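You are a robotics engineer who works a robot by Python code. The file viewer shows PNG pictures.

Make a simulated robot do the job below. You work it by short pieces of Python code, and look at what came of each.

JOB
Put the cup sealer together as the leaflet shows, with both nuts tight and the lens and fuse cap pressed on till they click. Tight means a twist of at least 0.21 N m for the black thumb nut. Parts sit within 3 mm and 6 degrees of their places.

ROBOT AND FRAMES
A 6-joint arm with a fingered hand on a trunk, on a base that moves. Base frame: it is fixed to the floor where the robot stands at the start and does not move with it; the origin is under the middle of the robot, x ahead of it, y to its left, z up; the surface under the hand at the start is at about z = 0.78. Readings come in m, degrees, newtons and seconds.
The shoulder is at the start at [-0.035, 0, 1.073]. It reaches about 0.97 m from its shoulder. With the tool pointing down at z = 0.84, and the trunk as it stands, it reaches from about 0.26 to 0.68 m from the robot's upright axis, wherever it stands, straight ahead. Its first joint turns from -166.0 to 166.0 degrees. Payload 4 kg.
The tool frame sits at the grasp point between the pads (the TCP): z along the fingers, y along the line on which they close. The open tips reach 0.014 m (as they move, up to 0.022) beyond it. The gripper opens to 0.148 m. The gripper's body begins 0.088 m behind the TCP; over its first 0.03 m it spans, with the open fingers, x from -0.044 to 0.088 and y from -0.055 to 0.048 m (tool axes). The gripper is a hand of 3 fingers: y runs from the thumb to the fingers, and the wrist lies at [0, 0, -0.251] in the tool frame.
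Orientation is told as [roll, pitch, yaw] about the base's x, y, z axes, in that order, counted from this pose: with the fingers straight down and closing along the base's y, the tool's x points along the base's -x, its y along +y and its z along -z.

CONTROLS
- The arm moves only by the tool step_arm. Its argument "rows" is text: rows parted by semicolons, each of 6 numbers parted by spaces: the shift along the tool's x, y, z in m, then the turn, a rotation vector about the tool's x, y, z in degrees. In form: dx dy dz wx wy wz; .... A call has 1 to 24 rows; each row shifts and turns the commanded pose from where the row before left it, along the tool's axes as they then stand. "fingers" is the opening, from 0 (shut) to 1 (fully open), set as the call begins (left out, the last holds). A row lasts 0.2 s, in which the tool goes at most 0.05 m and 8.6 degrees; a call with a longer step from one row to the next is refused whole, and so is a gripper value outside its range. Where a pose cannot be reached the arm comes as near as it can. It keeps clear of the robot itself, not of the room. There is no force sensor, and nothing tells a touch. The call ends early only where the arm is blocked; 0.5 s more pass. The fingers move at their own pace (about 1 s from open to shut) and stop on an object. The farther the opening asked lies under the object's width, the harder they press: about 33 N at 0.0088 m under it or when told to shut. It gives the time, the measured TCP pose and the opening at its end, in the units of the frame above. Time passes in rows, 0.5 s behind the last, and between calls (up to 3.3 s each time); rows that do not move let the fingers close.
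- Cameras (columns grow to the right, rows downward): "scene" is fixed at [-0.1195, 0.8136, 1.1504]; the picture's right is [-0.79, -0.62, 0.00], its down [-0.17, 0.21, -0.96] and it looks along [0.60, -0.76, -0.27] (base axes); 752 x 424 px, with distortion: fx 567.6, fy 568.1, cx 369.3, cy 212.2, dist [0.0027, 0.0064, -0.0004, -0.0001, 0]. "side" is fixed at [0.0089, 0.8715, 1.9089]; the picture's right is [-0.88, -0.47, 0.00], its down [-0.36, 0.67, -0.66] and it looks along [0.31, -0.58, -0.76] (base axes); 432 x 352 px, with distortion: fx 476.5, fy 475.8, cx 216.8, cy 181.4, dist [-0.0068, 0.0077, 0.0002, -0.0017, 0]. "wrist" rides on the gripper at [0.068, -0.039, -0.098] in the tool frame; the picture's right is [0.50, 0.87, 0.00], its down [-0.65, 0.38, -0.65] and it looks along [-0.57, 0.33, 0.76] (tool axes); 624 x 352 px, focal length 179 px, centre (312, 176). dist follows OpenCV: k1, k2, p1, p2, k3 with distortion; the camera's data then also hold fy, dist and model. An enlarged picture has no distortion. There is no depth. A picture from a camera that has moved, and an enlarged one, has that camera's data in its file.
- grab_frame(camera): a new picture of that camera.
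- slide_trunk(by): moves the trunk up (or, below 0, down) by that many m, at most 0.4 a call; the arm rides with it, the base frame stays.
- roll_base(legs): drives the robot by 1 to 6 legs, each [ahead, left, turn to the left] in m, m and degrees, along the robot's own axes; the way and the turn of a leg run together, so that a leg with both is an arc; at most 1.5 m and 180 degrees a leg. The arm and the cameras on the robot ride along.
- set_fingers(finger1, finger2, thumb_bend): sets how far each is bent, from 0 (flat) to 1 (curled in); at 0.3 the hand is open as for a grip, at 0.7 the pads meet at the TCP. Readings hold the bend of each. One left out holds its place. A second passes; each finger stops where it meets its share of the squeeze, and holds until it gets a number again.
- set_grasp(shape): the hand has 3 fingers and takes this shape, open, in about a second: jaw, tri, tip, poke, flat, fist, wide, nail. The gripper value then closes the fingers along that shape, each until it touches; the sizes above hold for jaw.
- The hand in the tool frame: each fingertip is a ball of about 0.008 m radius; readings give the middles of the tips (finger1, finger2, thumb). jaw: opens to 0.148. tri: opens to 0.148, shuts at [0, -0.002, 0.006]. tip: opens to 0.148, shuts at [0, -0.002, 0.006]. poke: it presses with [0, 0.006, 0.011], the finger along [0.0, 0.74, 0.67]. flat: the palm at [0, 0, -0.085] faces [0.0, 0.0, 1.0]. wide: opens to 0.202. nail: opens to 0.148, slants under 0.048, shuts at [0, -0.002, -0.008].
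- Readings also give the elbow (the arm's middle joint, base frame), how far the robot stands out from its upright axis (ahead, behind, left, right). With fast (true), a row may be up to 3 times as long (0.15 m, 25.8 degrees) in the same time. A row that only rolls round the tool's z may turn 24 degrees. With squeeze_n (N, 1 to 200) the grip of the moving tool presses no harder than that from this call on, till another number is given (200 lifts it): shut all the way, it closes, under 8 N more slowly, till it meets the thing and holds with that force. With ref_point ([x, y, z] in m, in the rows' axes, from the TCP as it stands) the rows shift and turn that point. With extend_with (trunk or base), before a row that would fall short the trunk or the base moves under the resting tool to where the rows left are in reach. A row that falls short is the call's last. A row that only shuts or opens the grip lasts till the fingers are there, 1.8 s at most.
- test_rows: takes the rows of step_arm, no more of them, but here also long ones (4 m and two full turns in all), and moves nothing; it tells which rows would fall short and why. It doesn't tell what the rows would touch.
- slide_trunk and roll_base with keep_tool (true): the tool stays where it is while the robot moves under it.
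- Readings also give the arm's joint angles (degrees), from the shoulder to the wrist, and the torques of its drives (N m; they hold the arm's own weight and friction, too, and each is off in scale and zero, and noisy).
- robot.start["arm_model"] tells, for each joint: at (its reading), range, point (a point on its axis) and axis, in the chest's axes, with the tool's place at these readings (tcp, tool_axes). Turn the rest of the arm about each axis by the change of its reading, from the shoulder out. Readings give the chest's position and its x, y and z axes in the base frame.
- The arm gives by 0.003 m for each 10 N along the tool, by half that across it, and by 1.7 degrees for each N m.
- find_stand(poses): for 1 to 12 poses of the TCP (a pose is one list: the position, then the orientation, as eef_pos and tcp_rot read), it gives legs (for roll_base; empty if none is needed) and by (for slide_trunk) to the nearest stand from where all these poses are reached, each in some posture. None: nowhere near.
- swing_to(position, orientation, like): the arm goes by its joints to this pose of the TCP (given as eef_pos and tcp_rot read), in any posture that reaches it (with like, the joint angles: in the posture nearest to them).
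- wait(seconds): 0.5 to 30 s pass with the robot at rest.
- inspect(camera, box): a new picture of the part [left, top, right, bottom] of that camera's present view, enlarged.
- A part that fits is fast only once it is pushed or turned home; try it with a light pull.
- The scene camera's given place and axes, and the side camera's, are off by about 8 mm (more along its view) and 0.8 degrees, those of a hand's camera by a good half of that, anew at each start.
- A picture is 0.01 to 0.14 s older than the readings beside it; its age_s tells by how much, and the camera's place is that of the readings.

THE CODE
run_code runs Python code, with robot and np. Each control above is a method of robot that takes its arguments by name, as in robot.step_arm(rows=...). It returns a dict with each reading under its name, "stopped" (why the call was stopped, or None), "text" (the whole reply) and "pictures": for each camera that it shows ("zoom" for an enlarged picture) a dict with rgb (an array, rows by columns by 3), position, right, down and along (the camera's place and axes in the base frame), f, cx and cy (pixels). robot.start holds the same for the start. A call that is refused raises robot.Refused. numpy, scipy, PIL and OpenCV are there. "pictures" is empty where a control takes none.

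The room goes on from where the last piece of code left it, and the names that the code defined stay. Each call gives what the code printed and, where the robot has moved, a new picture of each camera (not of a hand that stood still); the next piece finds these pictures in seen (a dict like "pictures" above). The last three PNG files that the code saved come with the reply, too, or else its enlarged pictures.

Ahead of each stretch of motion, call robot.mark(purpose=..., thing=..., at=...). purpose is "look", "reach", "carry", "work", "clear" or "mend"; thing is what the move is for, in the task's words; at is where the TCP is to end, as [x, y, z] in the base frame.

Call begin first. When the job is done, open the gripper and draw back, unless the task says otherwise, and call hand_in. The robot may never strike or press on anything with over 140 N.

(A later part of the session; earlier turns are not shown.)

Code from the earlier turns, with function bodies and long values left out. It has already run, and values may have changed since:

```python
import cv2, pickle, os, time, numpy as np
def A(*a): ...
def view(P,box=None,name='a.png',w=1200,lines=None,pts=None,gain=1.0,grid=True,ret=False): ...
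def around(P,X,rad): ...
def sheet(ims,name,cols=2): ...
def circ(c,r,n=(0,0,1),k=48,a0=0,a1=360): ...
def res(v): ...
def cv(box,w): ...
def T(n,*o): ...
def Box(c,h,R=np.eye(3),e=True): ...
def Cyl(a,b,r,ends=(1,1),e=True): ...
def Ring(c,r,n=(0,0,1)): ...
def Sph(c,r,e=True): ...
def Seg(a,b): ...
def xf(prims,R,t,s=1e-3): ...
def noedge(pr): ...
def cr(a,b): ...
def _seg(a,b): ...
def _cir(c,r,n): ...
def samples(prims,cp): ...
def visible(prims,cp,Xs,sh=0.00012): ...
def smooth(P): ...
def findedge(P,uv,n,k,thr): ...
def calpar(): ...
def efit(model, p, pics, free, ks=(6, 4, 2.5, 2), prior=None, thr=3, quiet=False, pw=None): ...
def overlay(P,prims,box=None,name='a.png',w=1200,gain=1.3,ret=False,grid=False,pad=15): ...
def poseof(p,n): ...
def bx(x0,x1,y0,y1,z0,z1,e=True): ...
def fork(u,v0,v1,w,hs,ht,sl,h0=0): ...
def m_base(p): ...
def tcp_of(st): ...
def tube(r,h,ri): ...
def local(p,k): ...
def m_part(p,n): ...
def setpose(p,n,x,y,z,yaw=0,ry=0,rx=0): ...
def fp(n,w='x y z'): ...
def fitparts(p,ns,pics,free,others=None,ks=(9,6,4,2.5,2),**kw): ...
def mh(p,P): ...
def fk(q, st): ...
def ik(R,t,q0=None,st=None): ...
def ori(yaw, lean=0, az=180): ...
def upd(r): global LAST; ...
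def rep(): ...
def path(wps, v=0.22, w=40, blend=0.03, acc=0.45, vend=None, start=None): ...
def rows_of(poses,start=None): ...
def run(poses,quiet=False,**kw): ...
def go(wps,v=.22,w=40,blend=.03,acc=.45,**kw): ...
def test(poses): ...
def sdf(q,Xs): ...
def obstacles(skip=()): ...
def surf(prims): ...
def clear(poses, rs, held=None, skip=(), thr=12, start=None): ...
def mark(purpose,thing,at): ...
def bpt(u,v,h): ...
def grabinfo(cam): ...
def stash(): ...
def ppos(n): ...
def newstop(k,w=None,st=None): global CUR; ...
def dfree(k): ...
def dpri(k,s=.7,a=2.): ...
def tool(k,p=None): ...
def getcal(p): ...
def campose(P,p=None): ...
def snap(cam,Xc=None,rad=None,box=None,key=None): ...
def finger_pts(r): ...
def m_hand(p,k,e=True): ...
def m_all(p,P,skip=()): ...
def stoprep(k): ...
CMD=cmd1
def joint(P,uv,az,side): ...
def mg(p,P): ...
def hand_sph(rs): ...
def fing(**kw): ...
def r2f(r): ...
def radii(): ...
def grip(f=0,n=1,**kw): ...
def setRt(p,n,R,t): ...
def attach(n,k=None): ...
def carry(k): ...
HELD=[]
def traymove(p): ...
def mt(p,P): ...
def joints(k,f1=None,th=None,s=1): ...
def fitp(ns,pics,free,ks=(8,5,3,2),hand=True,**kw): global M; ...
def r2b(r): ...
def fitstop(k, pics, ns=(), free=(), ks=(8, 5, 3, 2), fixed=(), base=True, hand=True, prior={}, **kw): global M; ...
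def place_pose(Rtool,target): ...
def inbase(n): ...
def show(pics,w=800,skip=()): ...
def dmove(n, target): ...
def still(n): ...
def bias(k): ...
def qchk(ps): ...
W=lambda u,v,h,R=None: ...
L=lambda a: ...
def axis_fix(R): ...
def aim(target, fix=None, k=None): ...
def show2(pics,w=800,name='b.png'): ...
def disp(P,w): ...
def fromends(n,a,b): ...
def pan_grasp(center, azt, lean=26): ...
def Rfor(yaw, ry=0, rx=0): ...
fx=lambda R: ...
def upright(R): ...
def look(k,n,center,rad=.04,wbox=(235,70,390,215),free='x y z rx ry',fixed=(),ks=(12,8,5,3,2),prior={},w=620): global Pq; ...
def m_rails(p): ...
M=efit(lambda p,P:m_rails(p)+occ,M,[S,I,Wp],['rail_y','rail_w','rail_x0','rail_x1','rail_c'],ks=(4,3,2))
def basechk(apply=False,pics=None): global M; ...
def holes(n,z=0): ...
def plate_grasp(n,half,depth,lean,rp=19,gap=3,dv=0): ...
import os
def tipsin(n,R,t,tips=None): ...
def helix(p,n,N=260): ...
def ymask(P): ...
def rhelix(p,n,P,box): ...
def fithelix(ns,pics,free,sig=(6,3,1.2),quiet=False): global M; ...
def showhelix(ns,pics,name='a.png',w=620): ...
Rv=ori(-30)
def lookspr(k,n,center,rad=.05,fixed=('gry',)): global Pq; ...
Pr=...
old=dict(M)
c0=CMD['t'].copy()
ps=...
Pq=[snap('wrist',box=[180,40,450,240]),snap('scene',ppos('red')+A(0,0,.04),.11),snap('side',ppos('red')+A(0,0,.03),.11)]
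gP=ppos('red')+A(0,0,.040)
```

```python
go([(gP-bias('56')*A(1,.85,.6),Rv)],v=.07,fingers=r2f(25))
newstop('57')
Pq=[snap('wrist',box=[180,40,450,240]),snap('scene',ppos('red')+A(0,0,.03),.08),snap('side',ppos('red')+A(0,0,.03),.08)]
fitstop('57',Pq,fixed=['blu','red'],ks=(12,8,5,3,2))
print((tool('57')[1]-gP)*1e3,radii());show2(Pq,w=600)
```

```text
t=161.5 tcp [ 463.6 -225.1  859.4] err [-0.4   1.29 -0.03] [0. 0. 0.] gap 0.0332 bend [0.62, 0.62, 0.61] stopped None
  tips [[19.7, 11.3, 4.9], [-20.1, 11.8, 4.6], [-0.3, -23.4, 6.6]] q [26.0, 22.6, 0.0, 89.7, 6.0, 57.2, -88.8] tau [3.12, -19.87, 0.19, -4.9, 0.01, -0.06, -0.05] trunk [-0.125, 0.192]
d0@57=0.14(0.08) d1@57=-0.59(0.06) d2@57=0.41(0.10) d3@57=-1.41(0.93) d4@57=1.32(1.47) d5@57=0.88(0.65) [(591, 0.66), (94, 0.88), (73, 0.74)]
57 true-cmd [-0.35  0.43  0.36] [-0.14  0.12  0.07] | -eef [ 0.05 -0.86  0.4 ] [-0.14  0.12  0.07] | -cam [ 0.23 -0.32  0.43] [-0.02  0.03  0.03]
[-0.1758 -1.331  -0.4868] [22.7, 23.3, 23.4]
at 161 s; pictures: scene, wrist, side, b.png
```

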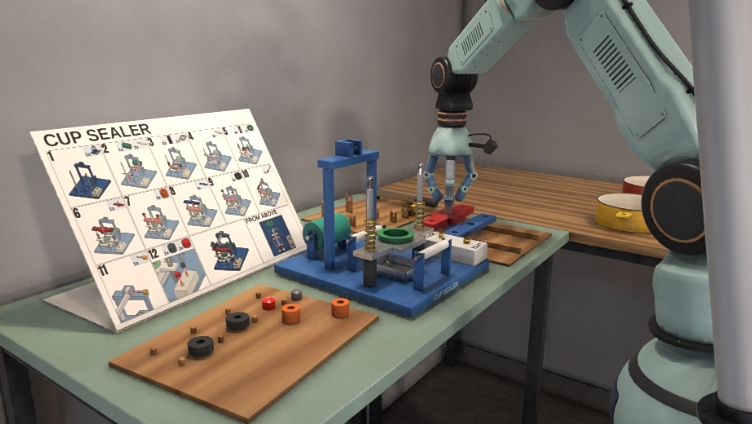

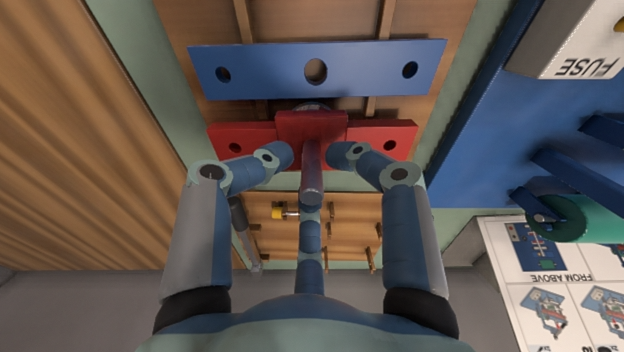

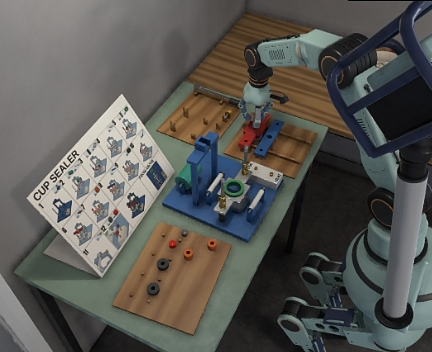

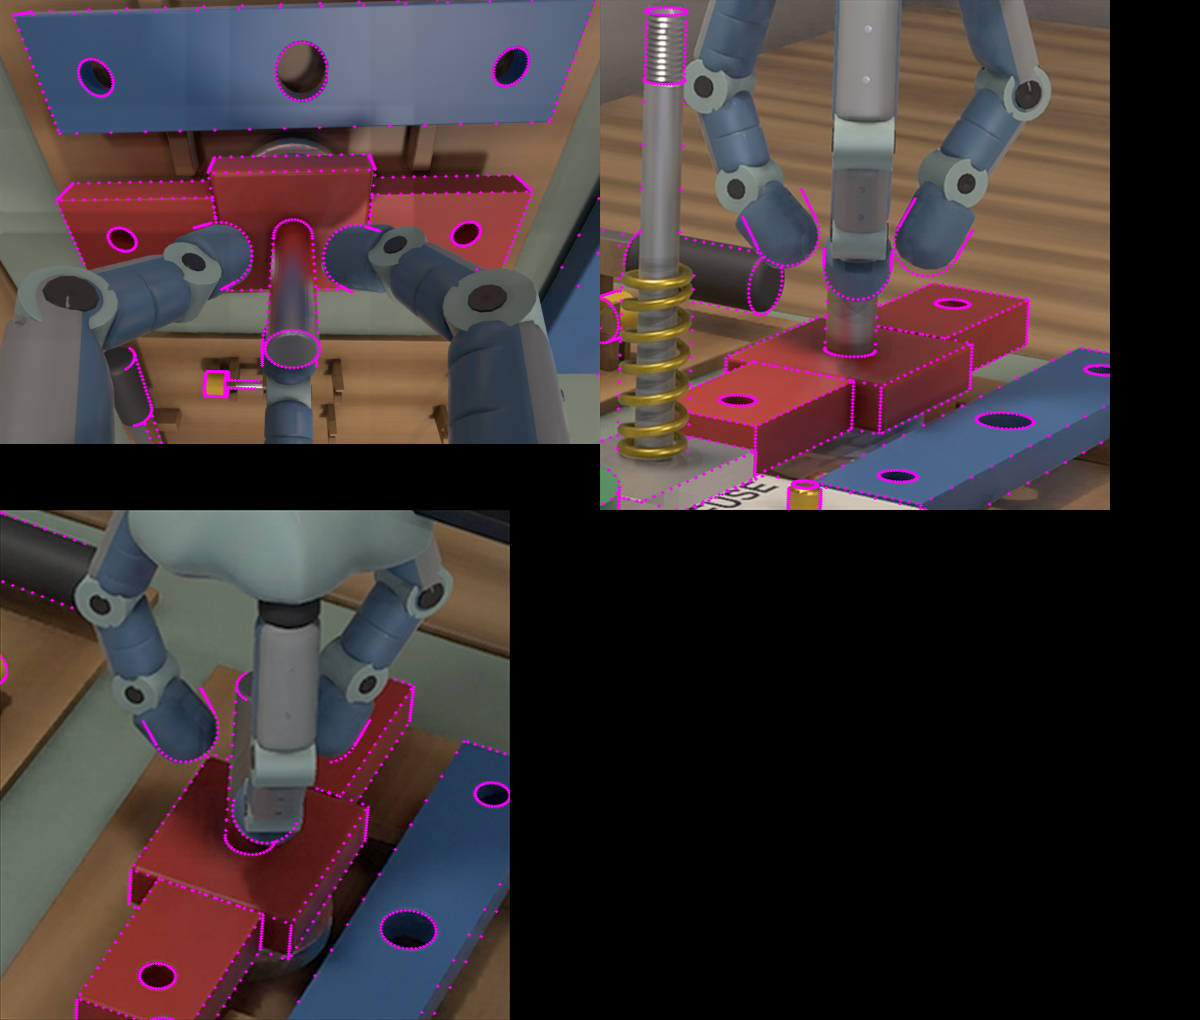

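```python
grip(0,squeeze_n=30);print(radii())
attach('red','57');BIAS=bias('57')
mark('carry','red platen',bpt(0,0,163))
go([(CMD['t']+A(0,0,.03),None)],v=.06)
look('58','red',ppos('red')+A(0,0,.04),rad=.11,wbox=(180,40,450,240),free='x y z yaw rx ry',fixed=['blu'],ks=(20,12,8,5,3,2));show(Pq)
```

```text
t=162.8 tcp [ 463.6 -225.1  858.9] err [-0.4   1.29 -0.53] [0. 0. 0.] gap 0.0119 bend [0.67, 0.68, 0.67] stopped None
  tips [[11.8, 6.7, 5.0], [-11.5, 6.3, 4.9], [0.1, -12.5, 4.9]] q [26.0, 22.6, 0.0, 89.8, 6.0, 57.1, -88.8] tau [3.25, -20.76, 0.36, -5.3, 0.24, -0.08, -0.03] trunk [-0.125, 0.192]
[13.6, 13.1, 12.5]
t=163.8 tcp [ 463.6 -224.3  890.4] err [-0.4   2.09  0.97] [0. 0. 0.] gap 0.0119 bend [0.67, 0.68, 0.67] stopped None
  tips [[11.8, 6.7, 5.0], [-11.5, 6.3, 4.9], [0.6, -11.2, 4.3]] q [26.3, 20.6, 0.0, 87.8, 5.8, 61.1, -88.6] tau [3.1, -21.97, 0.39, -7.13, 0.03, 0.1, 0.01] trunk [-0.125, 0.192]
d0@58=-0.03(0.12) d1@58=-0.66(0.13) d2@58=-0.09(0.13) d3@58=-1.22(1.11) d4@58=0.61(1.50) d5@58=0.76(0.80) red_x=464.17(0.08) red_y=-224.82(0.11) red_z=850.65(0.08) red_yaw=1.98(0.06) red_rx=-0.56(0.06) red_ry=-0.88(0.15) [(553, 0.63), (388, 0.46), (395, 0.36)]
58 true-cmd [-0.49  0.27 -0.21] [-0.14  0.09  0.08] | -eef [-0.09 -1.82 -1.17] [-0.14  0.09  0.08] | -cam [0.03 0.51 0.99] [-0.   -0.02  0.01]
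in hand [ 0.0682  1.5715 38.5728]
red in base [  74.2  -301.66   51.91] yaw,ry,rx [ 1.78 -0.88 -0.56]
at 164 s; pictures: scene, wrist, side, a.png, b.png
```

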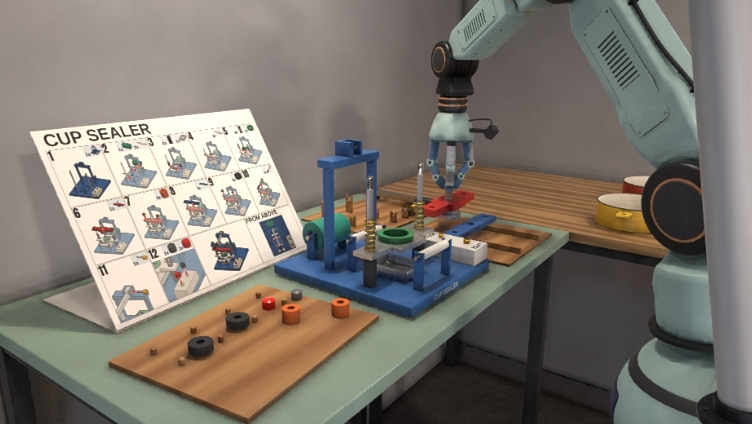

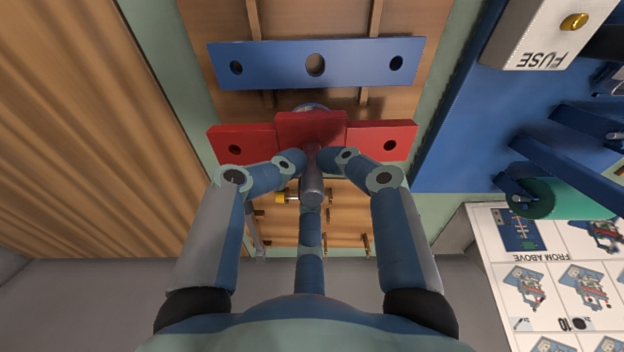

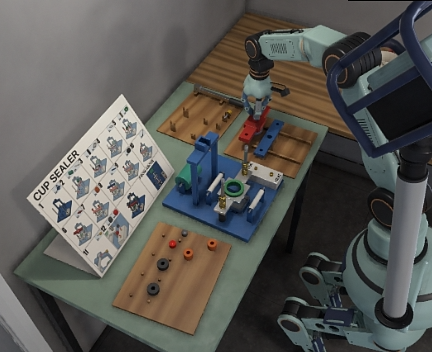

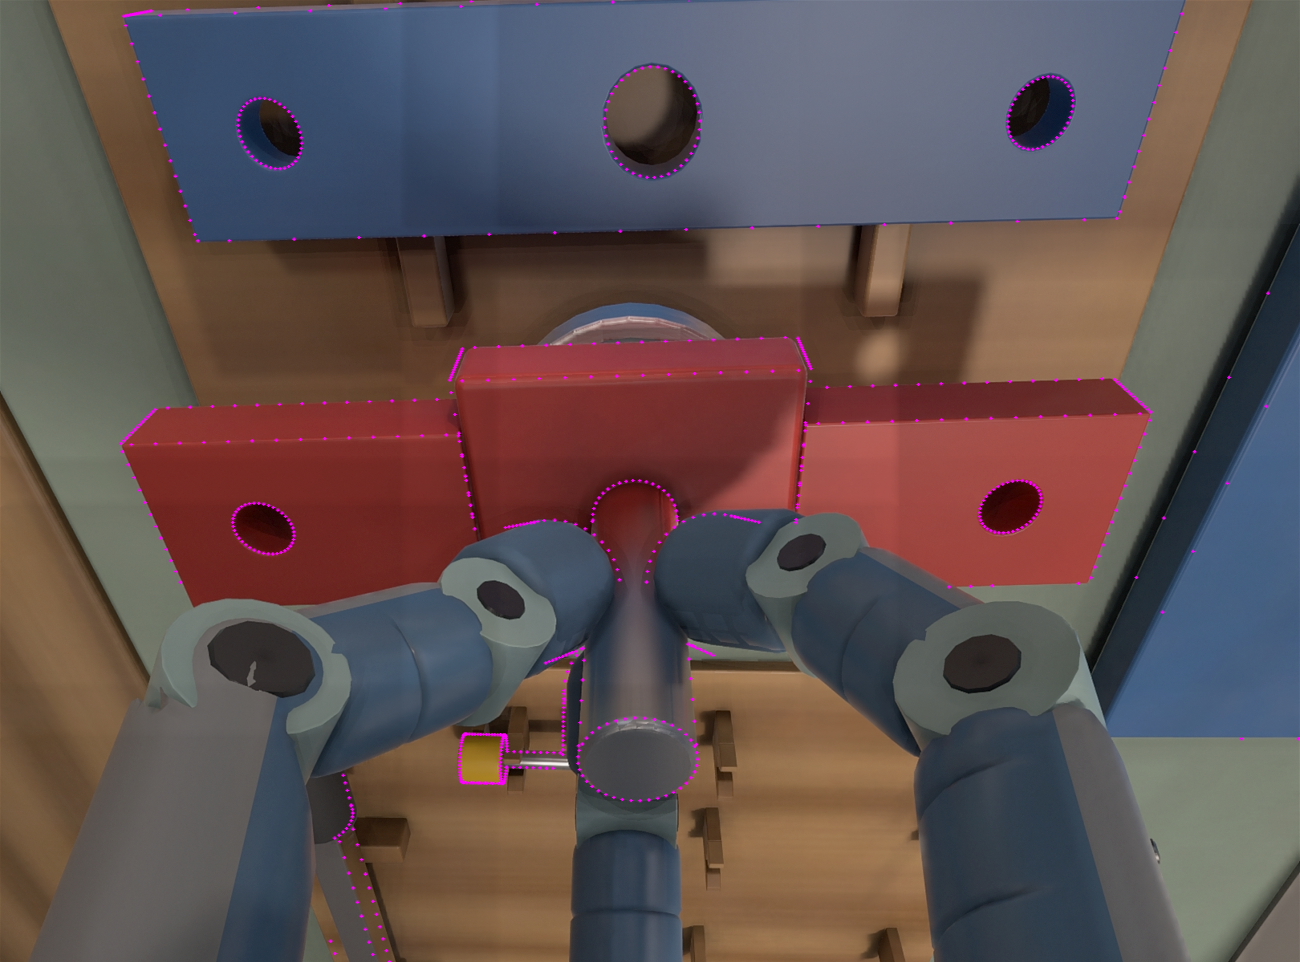

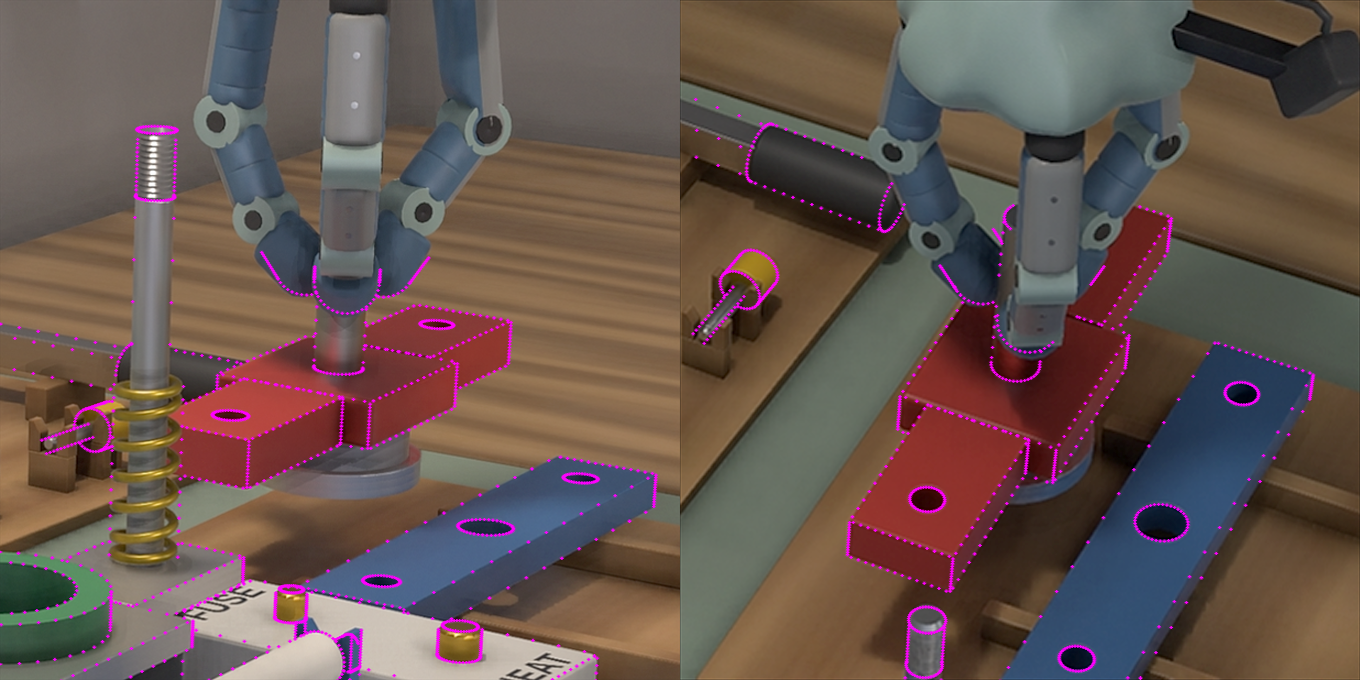

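```python
BIAS=A(-.3,0,-.8)*1e-3;Rp=Rfor(0);c0=CMD['t'].copy()
ps=path([(W(55,-260,170),Rp),(W(5,-160,228),Rp),(W(0,0,228),Rp),(W(0,0,197),Rp,.07)],v=.17,blend=[.05,.04,.02],acc=.3)
clear([(t+BIAS,R) for t,R in ps],radii(),HELD,thr=22);qchk(ps)
```

```text
rows 17 near: ['base41/HELD 16.6 @17.0', 'base1/HELD 16.9 @17.0', 'blu/HELD 19.0 @0.5']
q min [-12.  -5.  -0.  84.  -2.  62. -89.   0.] max [ 26.  20.   0.  97.   6.  81. -47.   0.] max step [5. 4. 0. 2. 1. 4. 5. 0.]
at 164 s; pictures: none, as the robot has not moved
```

```python
run(ps)
look('59','red',bpt(0,0,195),rad=.1,wbox=(180,40,450,240),free='x y z yaw rx ry',fixed=['gry','ring'],ks=(12,8,5,3,2));holes('red',-16);show(Pq)
```

```text
t=167.5 tcp [ 390.    75.8 1034.6] err [ 0.92  0.89 -0.51] [ 0.04  0.15 -0.31] gap 0.0118 bend [0.67, 0.68, 0.67] stopped None
  tips [[11.8, 6.7, 5.0], [-10.1, 7.4, 4.4], [0.6, -11.2, 4.3]] q [-11.6, -3.2, 0.0, 96.7, -1.8, 75.8, -46.2] tau [1.85, -15.19, 0.17, -7.21, 0.16, 0.03, -0.1] trunk [-0.125, 0.192]
d0@59=0.21(0.11) d1@59=-0.44(0.09) d2@59=0.16(0.10) d3@59=0.58(0.54) d4@59=1.11(0.63) d5@59=1.57(0.63) red_x=389.53(0.08) red_y=76.50(0.09) red_z=996.18(0.05) red_yaw=0.97(0.05) red_rx=-0.04(0.04) red_ry=0.02(0.12) [(1514, 0.75), (462, 0.45), (368, 0.35)]
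59 true-cmd [ 0.36 -0.25 -0.32] [ 0.05  0.29 -0.17] | -eef [-0.56 -1.14  0.19] [0.01 0.14 0.13] | -cam [0.99 0.26 0.13] [ 0.06 -0.01  0.05]
in hand [ 0.0047  1.7899 38.6141]
red in base [  0.64  -0.07 197.44] yaw,ry,rx [ 0.77  0.02 -0.04]
hole [ -0.31  -0.09 181.38]
hole [  1.57  -0.08 181.49]
at 168 s; pictures: scene, wrist, side, a.png, b.png
```

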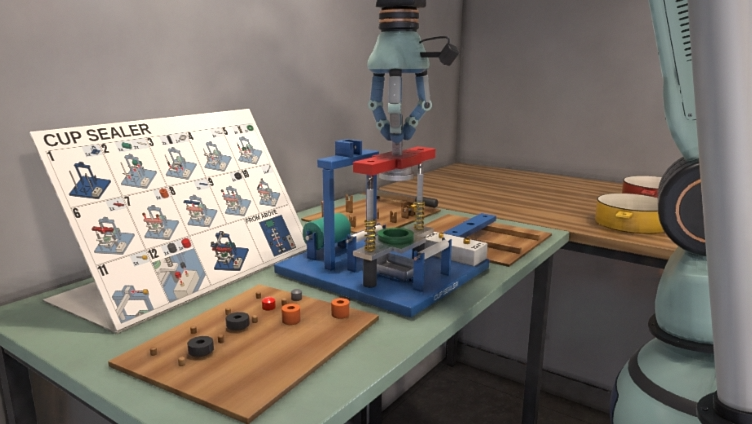

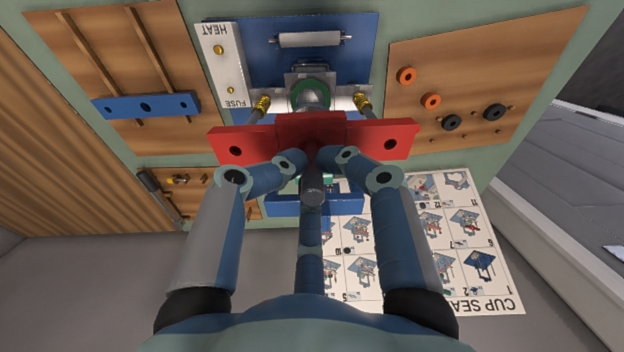

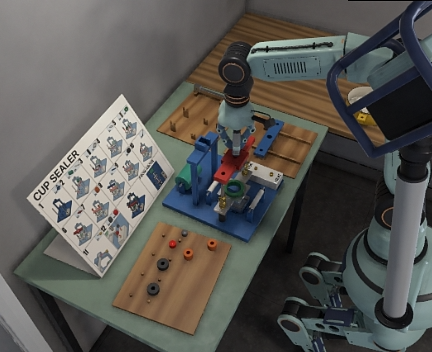

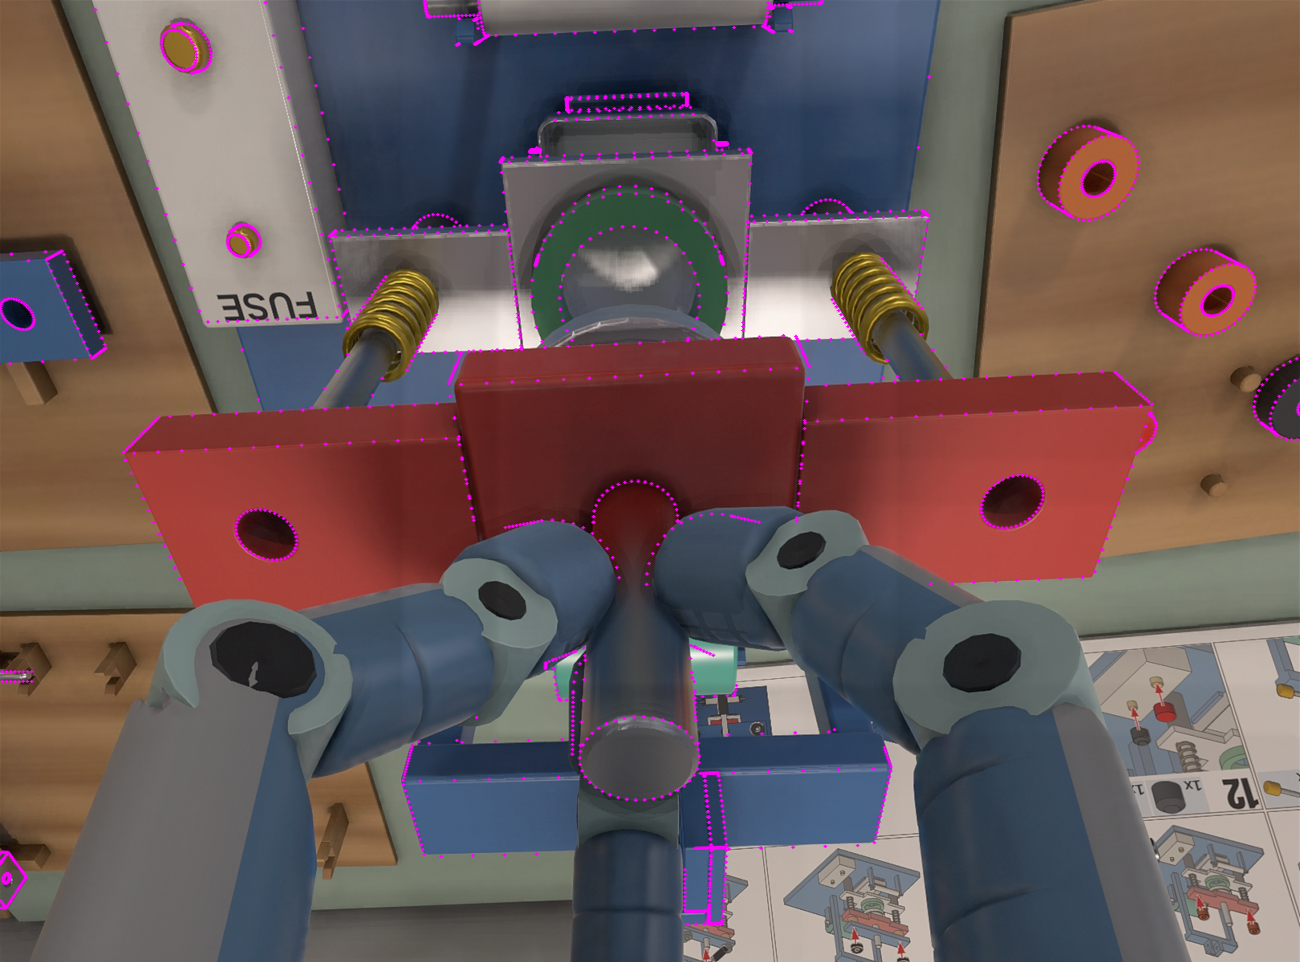

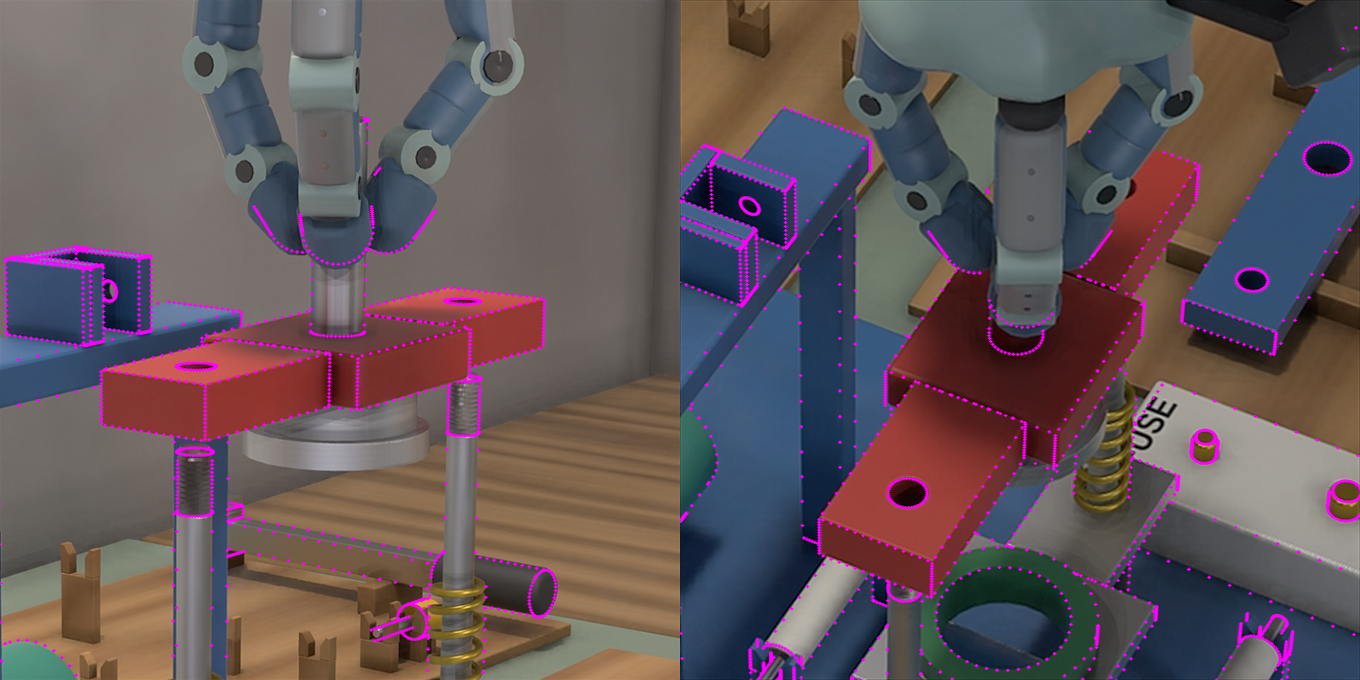

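```python
t1,R1=aim((0,0,194),lambda R:Rfor(-.05));t2,_=aim((0,0,181),lambda R:Rfor(-.05))
go([(t1,R1),(t2,R1)],v=.025,blend=.002)
look('60','red',bpt(0,0,180),rad=.1,wbox=(180,40,450,240),free='x y z yaw rx ry',fixed=['gry','ring'],ks=(12,8,5,3,2));holes('red',-16);show2(Pq[1:]);os.remove('a.png')
```

```text
t=168.7 tcp [ 390.1   75.4 1018.5] err [ 1.7   0.45 -0.17] [-0.09  0.23  0.11] gap 0.0119 bend [0.67, 0.68, 0.67] stopped None
  tips [[11.8, 6.7, 5.0], [-10.1, 7.4, 4.4], [0.6, -11.2, 4.3]] q [-11.6, -2.8, 0.0, 99.1, -1.8, 73.1, -45.7] tau [1.62, -14.81, 0.16, -7.14, 0.19, -0.01, -0.07] trunk [-0.125, 0.192]
d0@60=-1.09(0.11) d1@60=-0.82(0.09) d2@60=0.95(0.11) d3@60=-0.04(0.56) d4@60=1.50(0.69) d5@60=0.88(0.61) red_x=388.65(0.07) red_y=76.57(0.09) red_z=980.01(0.05) red_yaw=0.37(0.05) red_rx=-0.00(0.04) red_ry=0.13(0.12) [(1497, 0.89), (460, 0.5), (363, 0.39)]
60 true-cmd [ 0.21 -0.18 -0.08] [-0.01  0.31  0.17] | -eef [-1.49 -0.63  0.09] [0.08 0.08 0.06] | -cam [-0.69 -1.02  1.81] [-0.08  0.09  0.04]
in hand [ 0.0407  1.7267 38.5845]
red in base [ -0.24  -0.   181.27] yaw,ry,rx [ 0.16  0.13 -0.  ]
hole [ -0.48  -0.   165.27]
hole [ -0.08  -0.   165.28]
at 169 s; pictures: scene, wrist, side, b.png
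```

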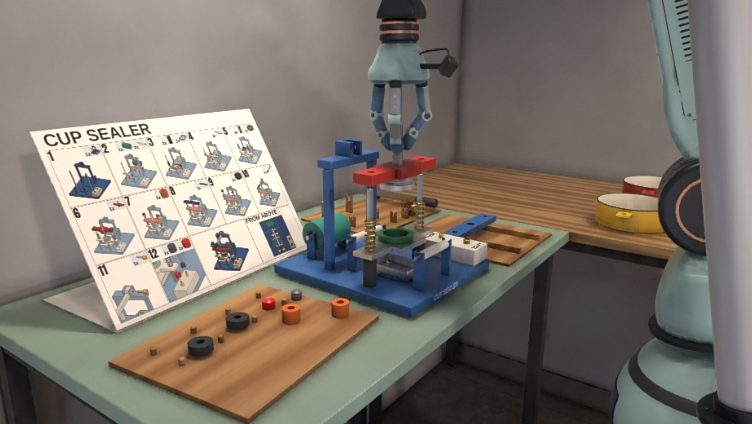

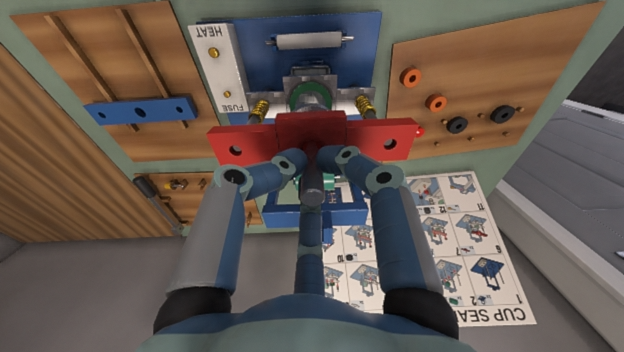

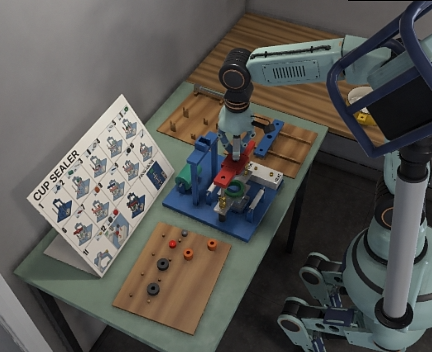

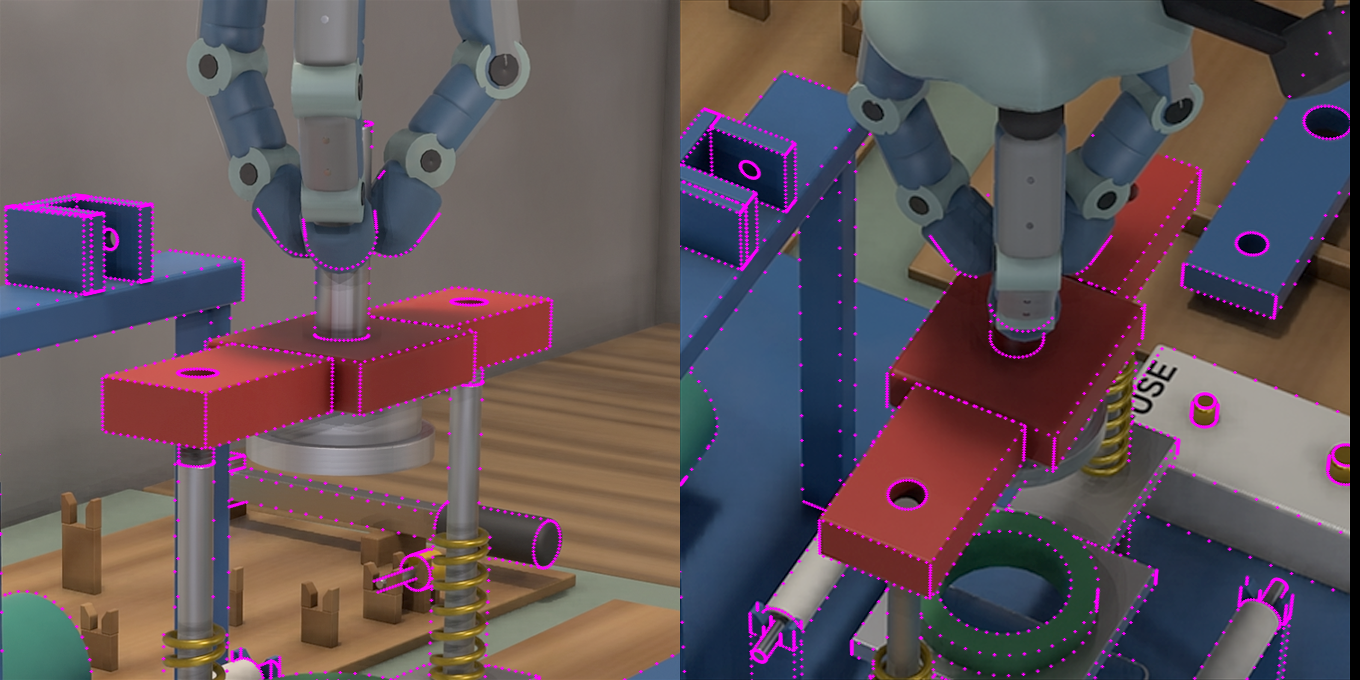

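```python
t1,R1=aim((0,0,166));t2,_=aim((0,0,125))
go([(t1,R1,.035),(t2,R1,.05)],blend=.002)
look('61','red',bpt(0,0,125),rad=.1,wbox=(180,40,450,240),free='x y z yaw rx ry',fixed=['gry','ring'],ks=(12,8,5,3,2));holes('red',-16)
```

```text
t=170.5 tcp [389.2  75.4 961.5] err [ 0.56  0.45 -0.9 ] [-0.09  0.23  0.11] gap 0.012 bend [0.67, 0.68, 0.67] stopped None
  tips [[11.8, 6.7, 5.0], [-10.1, 7.4, 4.4], [0.6, -11.2, 4.3]] q [-11.2, -0.5, 0.0, 105.7, -1.8, 64.1, -45.7] tau [1.19, -15.85, 0.0, -7.13, 0.18, 0.16, -0.06] trunk [-0.125, 0.192]
d0@61=-0.09(0.09) d1@61=-0.41(0.10) d2@61=0.10(0.11) d3@61=-0.60(0.71) d4@61=1.24(0.80) d5@61=0.29(0.54) red_x=388.57(0.07) red_y=76.84(0.09) red_z=922.78(0.06) red_yaw=0.43(0.05) red_rx=-0.02(0.05) red_ry=-0.33(0.13) [(1222, 0.79), (410, 0.5), (355, 0.37)]
61 true-cmd [-0.49  0.03 -0.96] [-0.06  0.3   0.12] | -eef [-1.05 -0.42 -0.06] [0.03 0.07 0.01] | -cam [ 0.86 -0.39  0.26] [-0.1   0.07  0.03]
in hand [-0.2116  2.0043 38.6517]
red in base [ -0.32   0.28 124.04] yaw,ry,rx [ 0.22 -0.33 -0.02]
hole [ -0.5    0.27 108.02]
hole [  0.04   0.27 108.07]
at 170 s; pictures: scene, wrist, side, a.png
```

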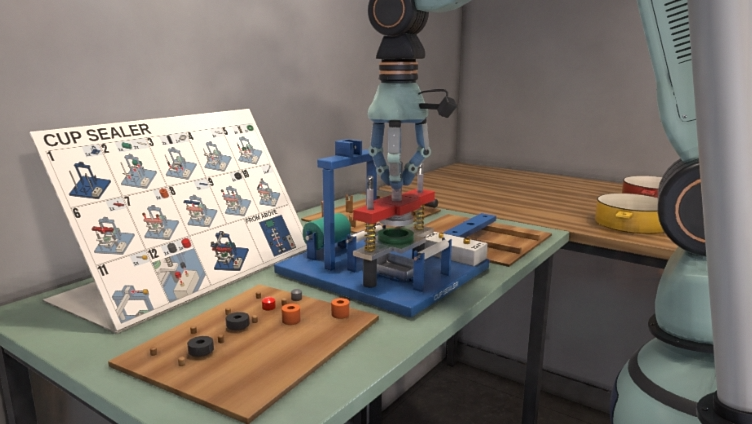

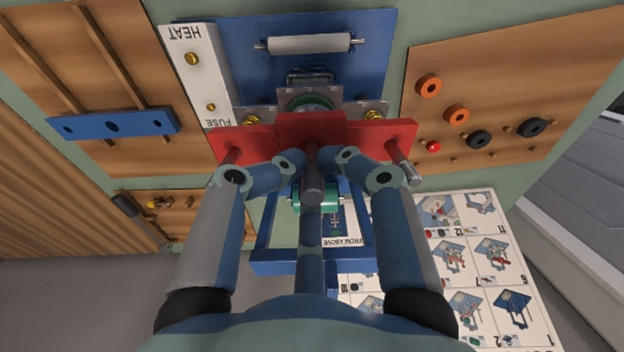

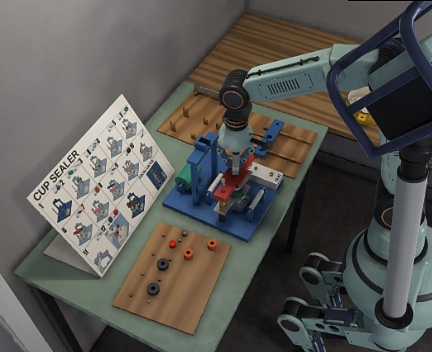

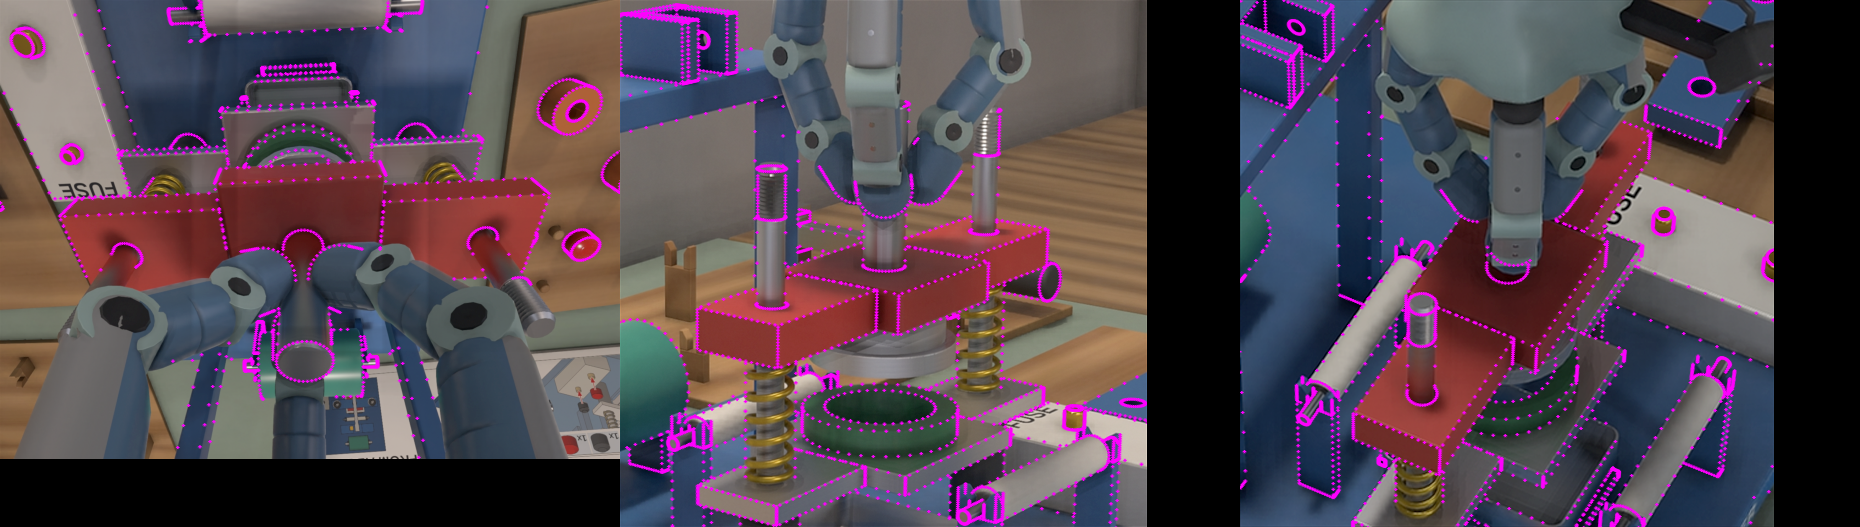

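```python
mark('clear','red platen',CMD['t'])
grip(r2f(29),squeeze_n=10);HELD.clear()
look('62','red',bpt(0,0,125),rad=.1,wbox=(180,40,450,240),free='x y z yaw rx ry',fixed=['gry','ring'],ks=(12,8,5,3,2))
gS=ppos('slB')+A(0,0,.020);c0=CMD['t'].copy();print(ppos('slB'),ppos('slA'))
ps=path([(c0+A(0,0,.03),Rv,.15),(bpt(-2,0,222),Rv),(bpt(-10,135,215),Rv),(gS+A(0,0,.12),Rv),(gS+A(0,0,.03),Rv)],blend=[.01,.02,.04,.03])
clear(ps,radii(),thr=20);qchk(ps);clear([(gS,Rv)],radii(),start=ps[-1],thr=20)
```

```text
t=171.6 tcp [387.6  75.5 962.4] err [-1.04  0.55  0.  ] [-0.09  0.23  0.11] gap 0.0445 bend [0.59, 0.59, 0.58] stopped None
  tips [[24.7, 14.5, 6.6], [-25.4, 15.1, 5.0], [0.3, -28.9, 5.0]] q [-11.2, -0.6, 0.0, 105.9, -1.8, 64.0, -45.8] tau [1.24, -13.36, 0.26, -5.6, 0.11, 0.07, -0.01] trunk [-0.125, 0.192]
d0@62=-0.05(0.08) d1@62=-0.11(0.11) d2@62=0.15(0.10) d3@62=-0.30(0.71) d4@62=0.04(0.71) d5@62=0.40(0.51) red_x=388.52(0.08) red_y=76.46(0.10) red_z=922.27(0.07) red_yaw=0.25(0.05) red_rx=-0.02(0.05) red_ry=-0.20(0.13) [(1269, 0.79), (460, 0.49), (370, 0.29)]
62 true-cmd [-1.25 -0.12 -0.76] [-0.03  0.23  0.15] | -eef [-0.22 -0.66 -0.76] [0.06 0.01 0.03] | -cam [0.11 0.45 1.07] [-0.1  -0.    0.01]
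red in base [ -0.38  -0.1  123.53] yaw,ry,rx [ 0.05 -0.2  -0.02]
[0.3726 0.2373 0.7865] [0.4148 0.2946 0.7864]
rows 11 near: ['red/pad30 11.1 @0.5', 'base79/knuckle150 12.9 @0.5', 'base39/knuckle150 15.5 @0.5', 'slB/pad30 18.7 @11.0', 'base82/knuckle150 18.8 @0.5']
q min [-33.  -3.  -0.  96.  -9.  47. -48.   0.] max [-11.  15.   0. 108.  -2.  73. -23.   0.] max step [6. 3. 0. 3. 1. 6. 7. 0.]
rows 1 near: ['table/pad30 3.2 @1.0', 'slB/pad30 7.5 @1.0']
at 172 s; pictures: scene, wrist, side, a.png
```

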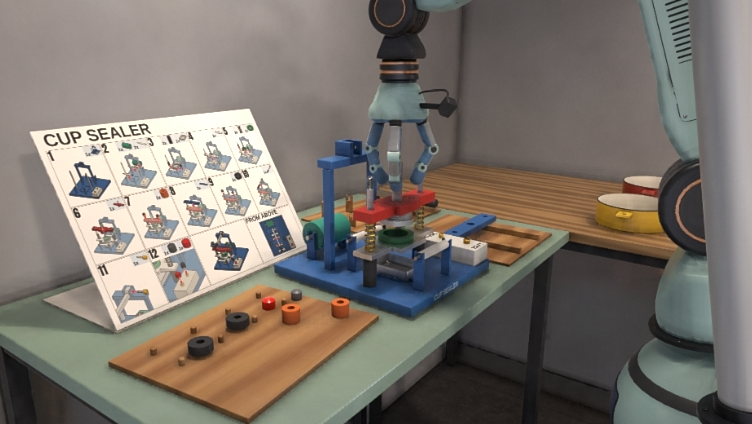

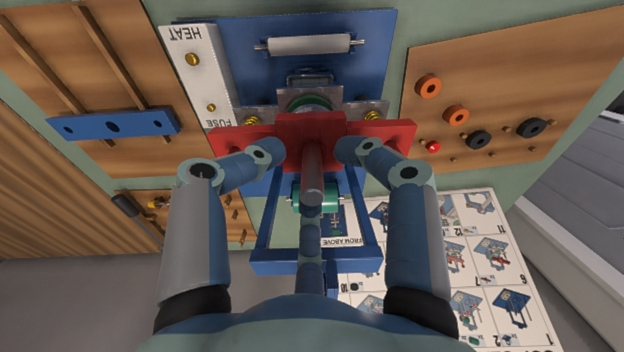

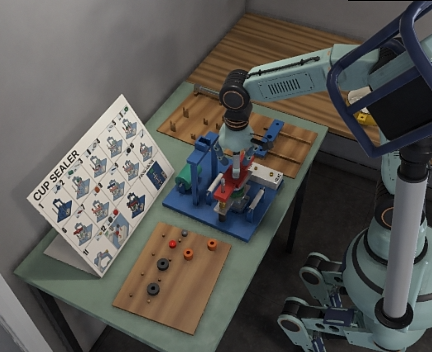

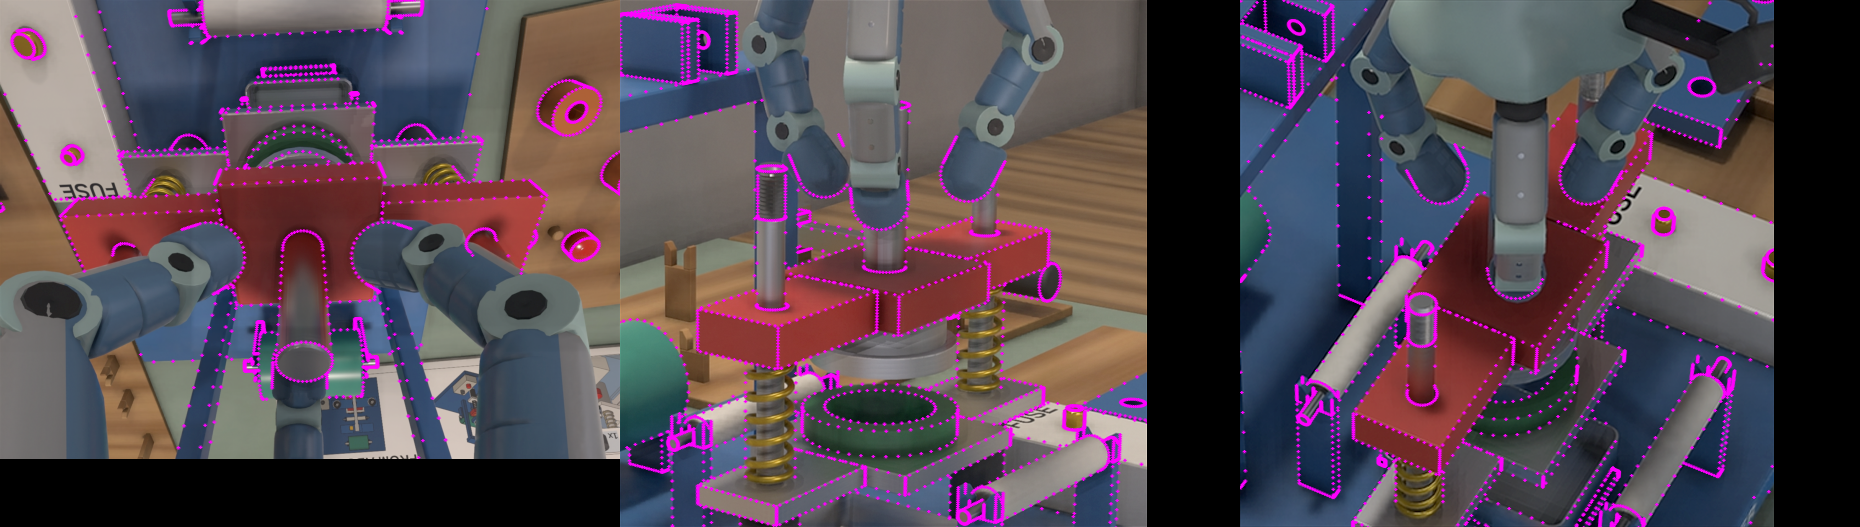

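```python
src='''
def hoverlook(k,n,g,fixed,rad=.06,wbox=(215,60,415,240),free='x y'):
    global Pq
    newstop(k)
    Pq=[snap('wrist',box=list(wbox)),snap('scene',g,rad),snap('side',g,rad)]
    o=ppos(n);fitstop(k,Pq,[n],fp(n,free),fixed=fixed,ks=(12,8,5,3,2))
    print('moved',((ppos(n)-o)*1e3).round(2),'tcp-part',((tool(k)[1]-ppos(n))*1e3).round(2),radii())
    sheet([overlay(P,m_all(M,P),[0,0,P['rgb'].shape[1],P['rgb'].shape[0]],w=620,ret=True) for P in Pq],'a.png',3)
'''
open('lib7.py','a').write(src);exec(src)
mark('reach','orange sleeve',gS);run(ps)
hoverlook('63','slB',gS,['slA','cap','lens','nutB'])
```

```text
t=174.2 tcp [371.7 236.8 836.9] err [-0.89 -0.52  0.37] [-0.09  0.05 -0.1 ] gap 0.0441 bend [0.59, 0.59, 0.58] stopped None
  tips [[24.7, 14.5, 6.6], [-25.4, 15.1, 5.0], [0.3, -28.9, 5.0]] q [-32.2, 15.1, 0.0, 108.0, -8.5, 47.2, -22.5] tau [0.2, -17.31, 0.25, -4.48, 0.09, -0.05, 0.0] trunk [-0.125, 0.192]
d0@63=-0.15(0.12) d1@63=-0.92(0.11) d2@63=0.34(0.15) d3@63=-0.17(1.35) d4@63=0.15(1.36) d5@63=0.20(1.18) slB_x=372.61(0.10) slB_y=237.30(0.11) [(411, 0.47), (179, 0.38), (92, 0.67)]
63 true-cmd [-1.11 -1.84  0.78] [-0.07  0.09 -0.09] | -eef [-0.22 -1.32  0.41] [0.01 0.04 0.01] | -cam [-0.09 -0.52  0.28] [-0.03 -0.03  0.02]
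moved [ 0.02 -0.01  0.  ] tcp-part [-1.12 -1.83 50.78] [28.6, 29.5, 28.9]
at 174 s; pictures: scene, wrist, side, a.png
```

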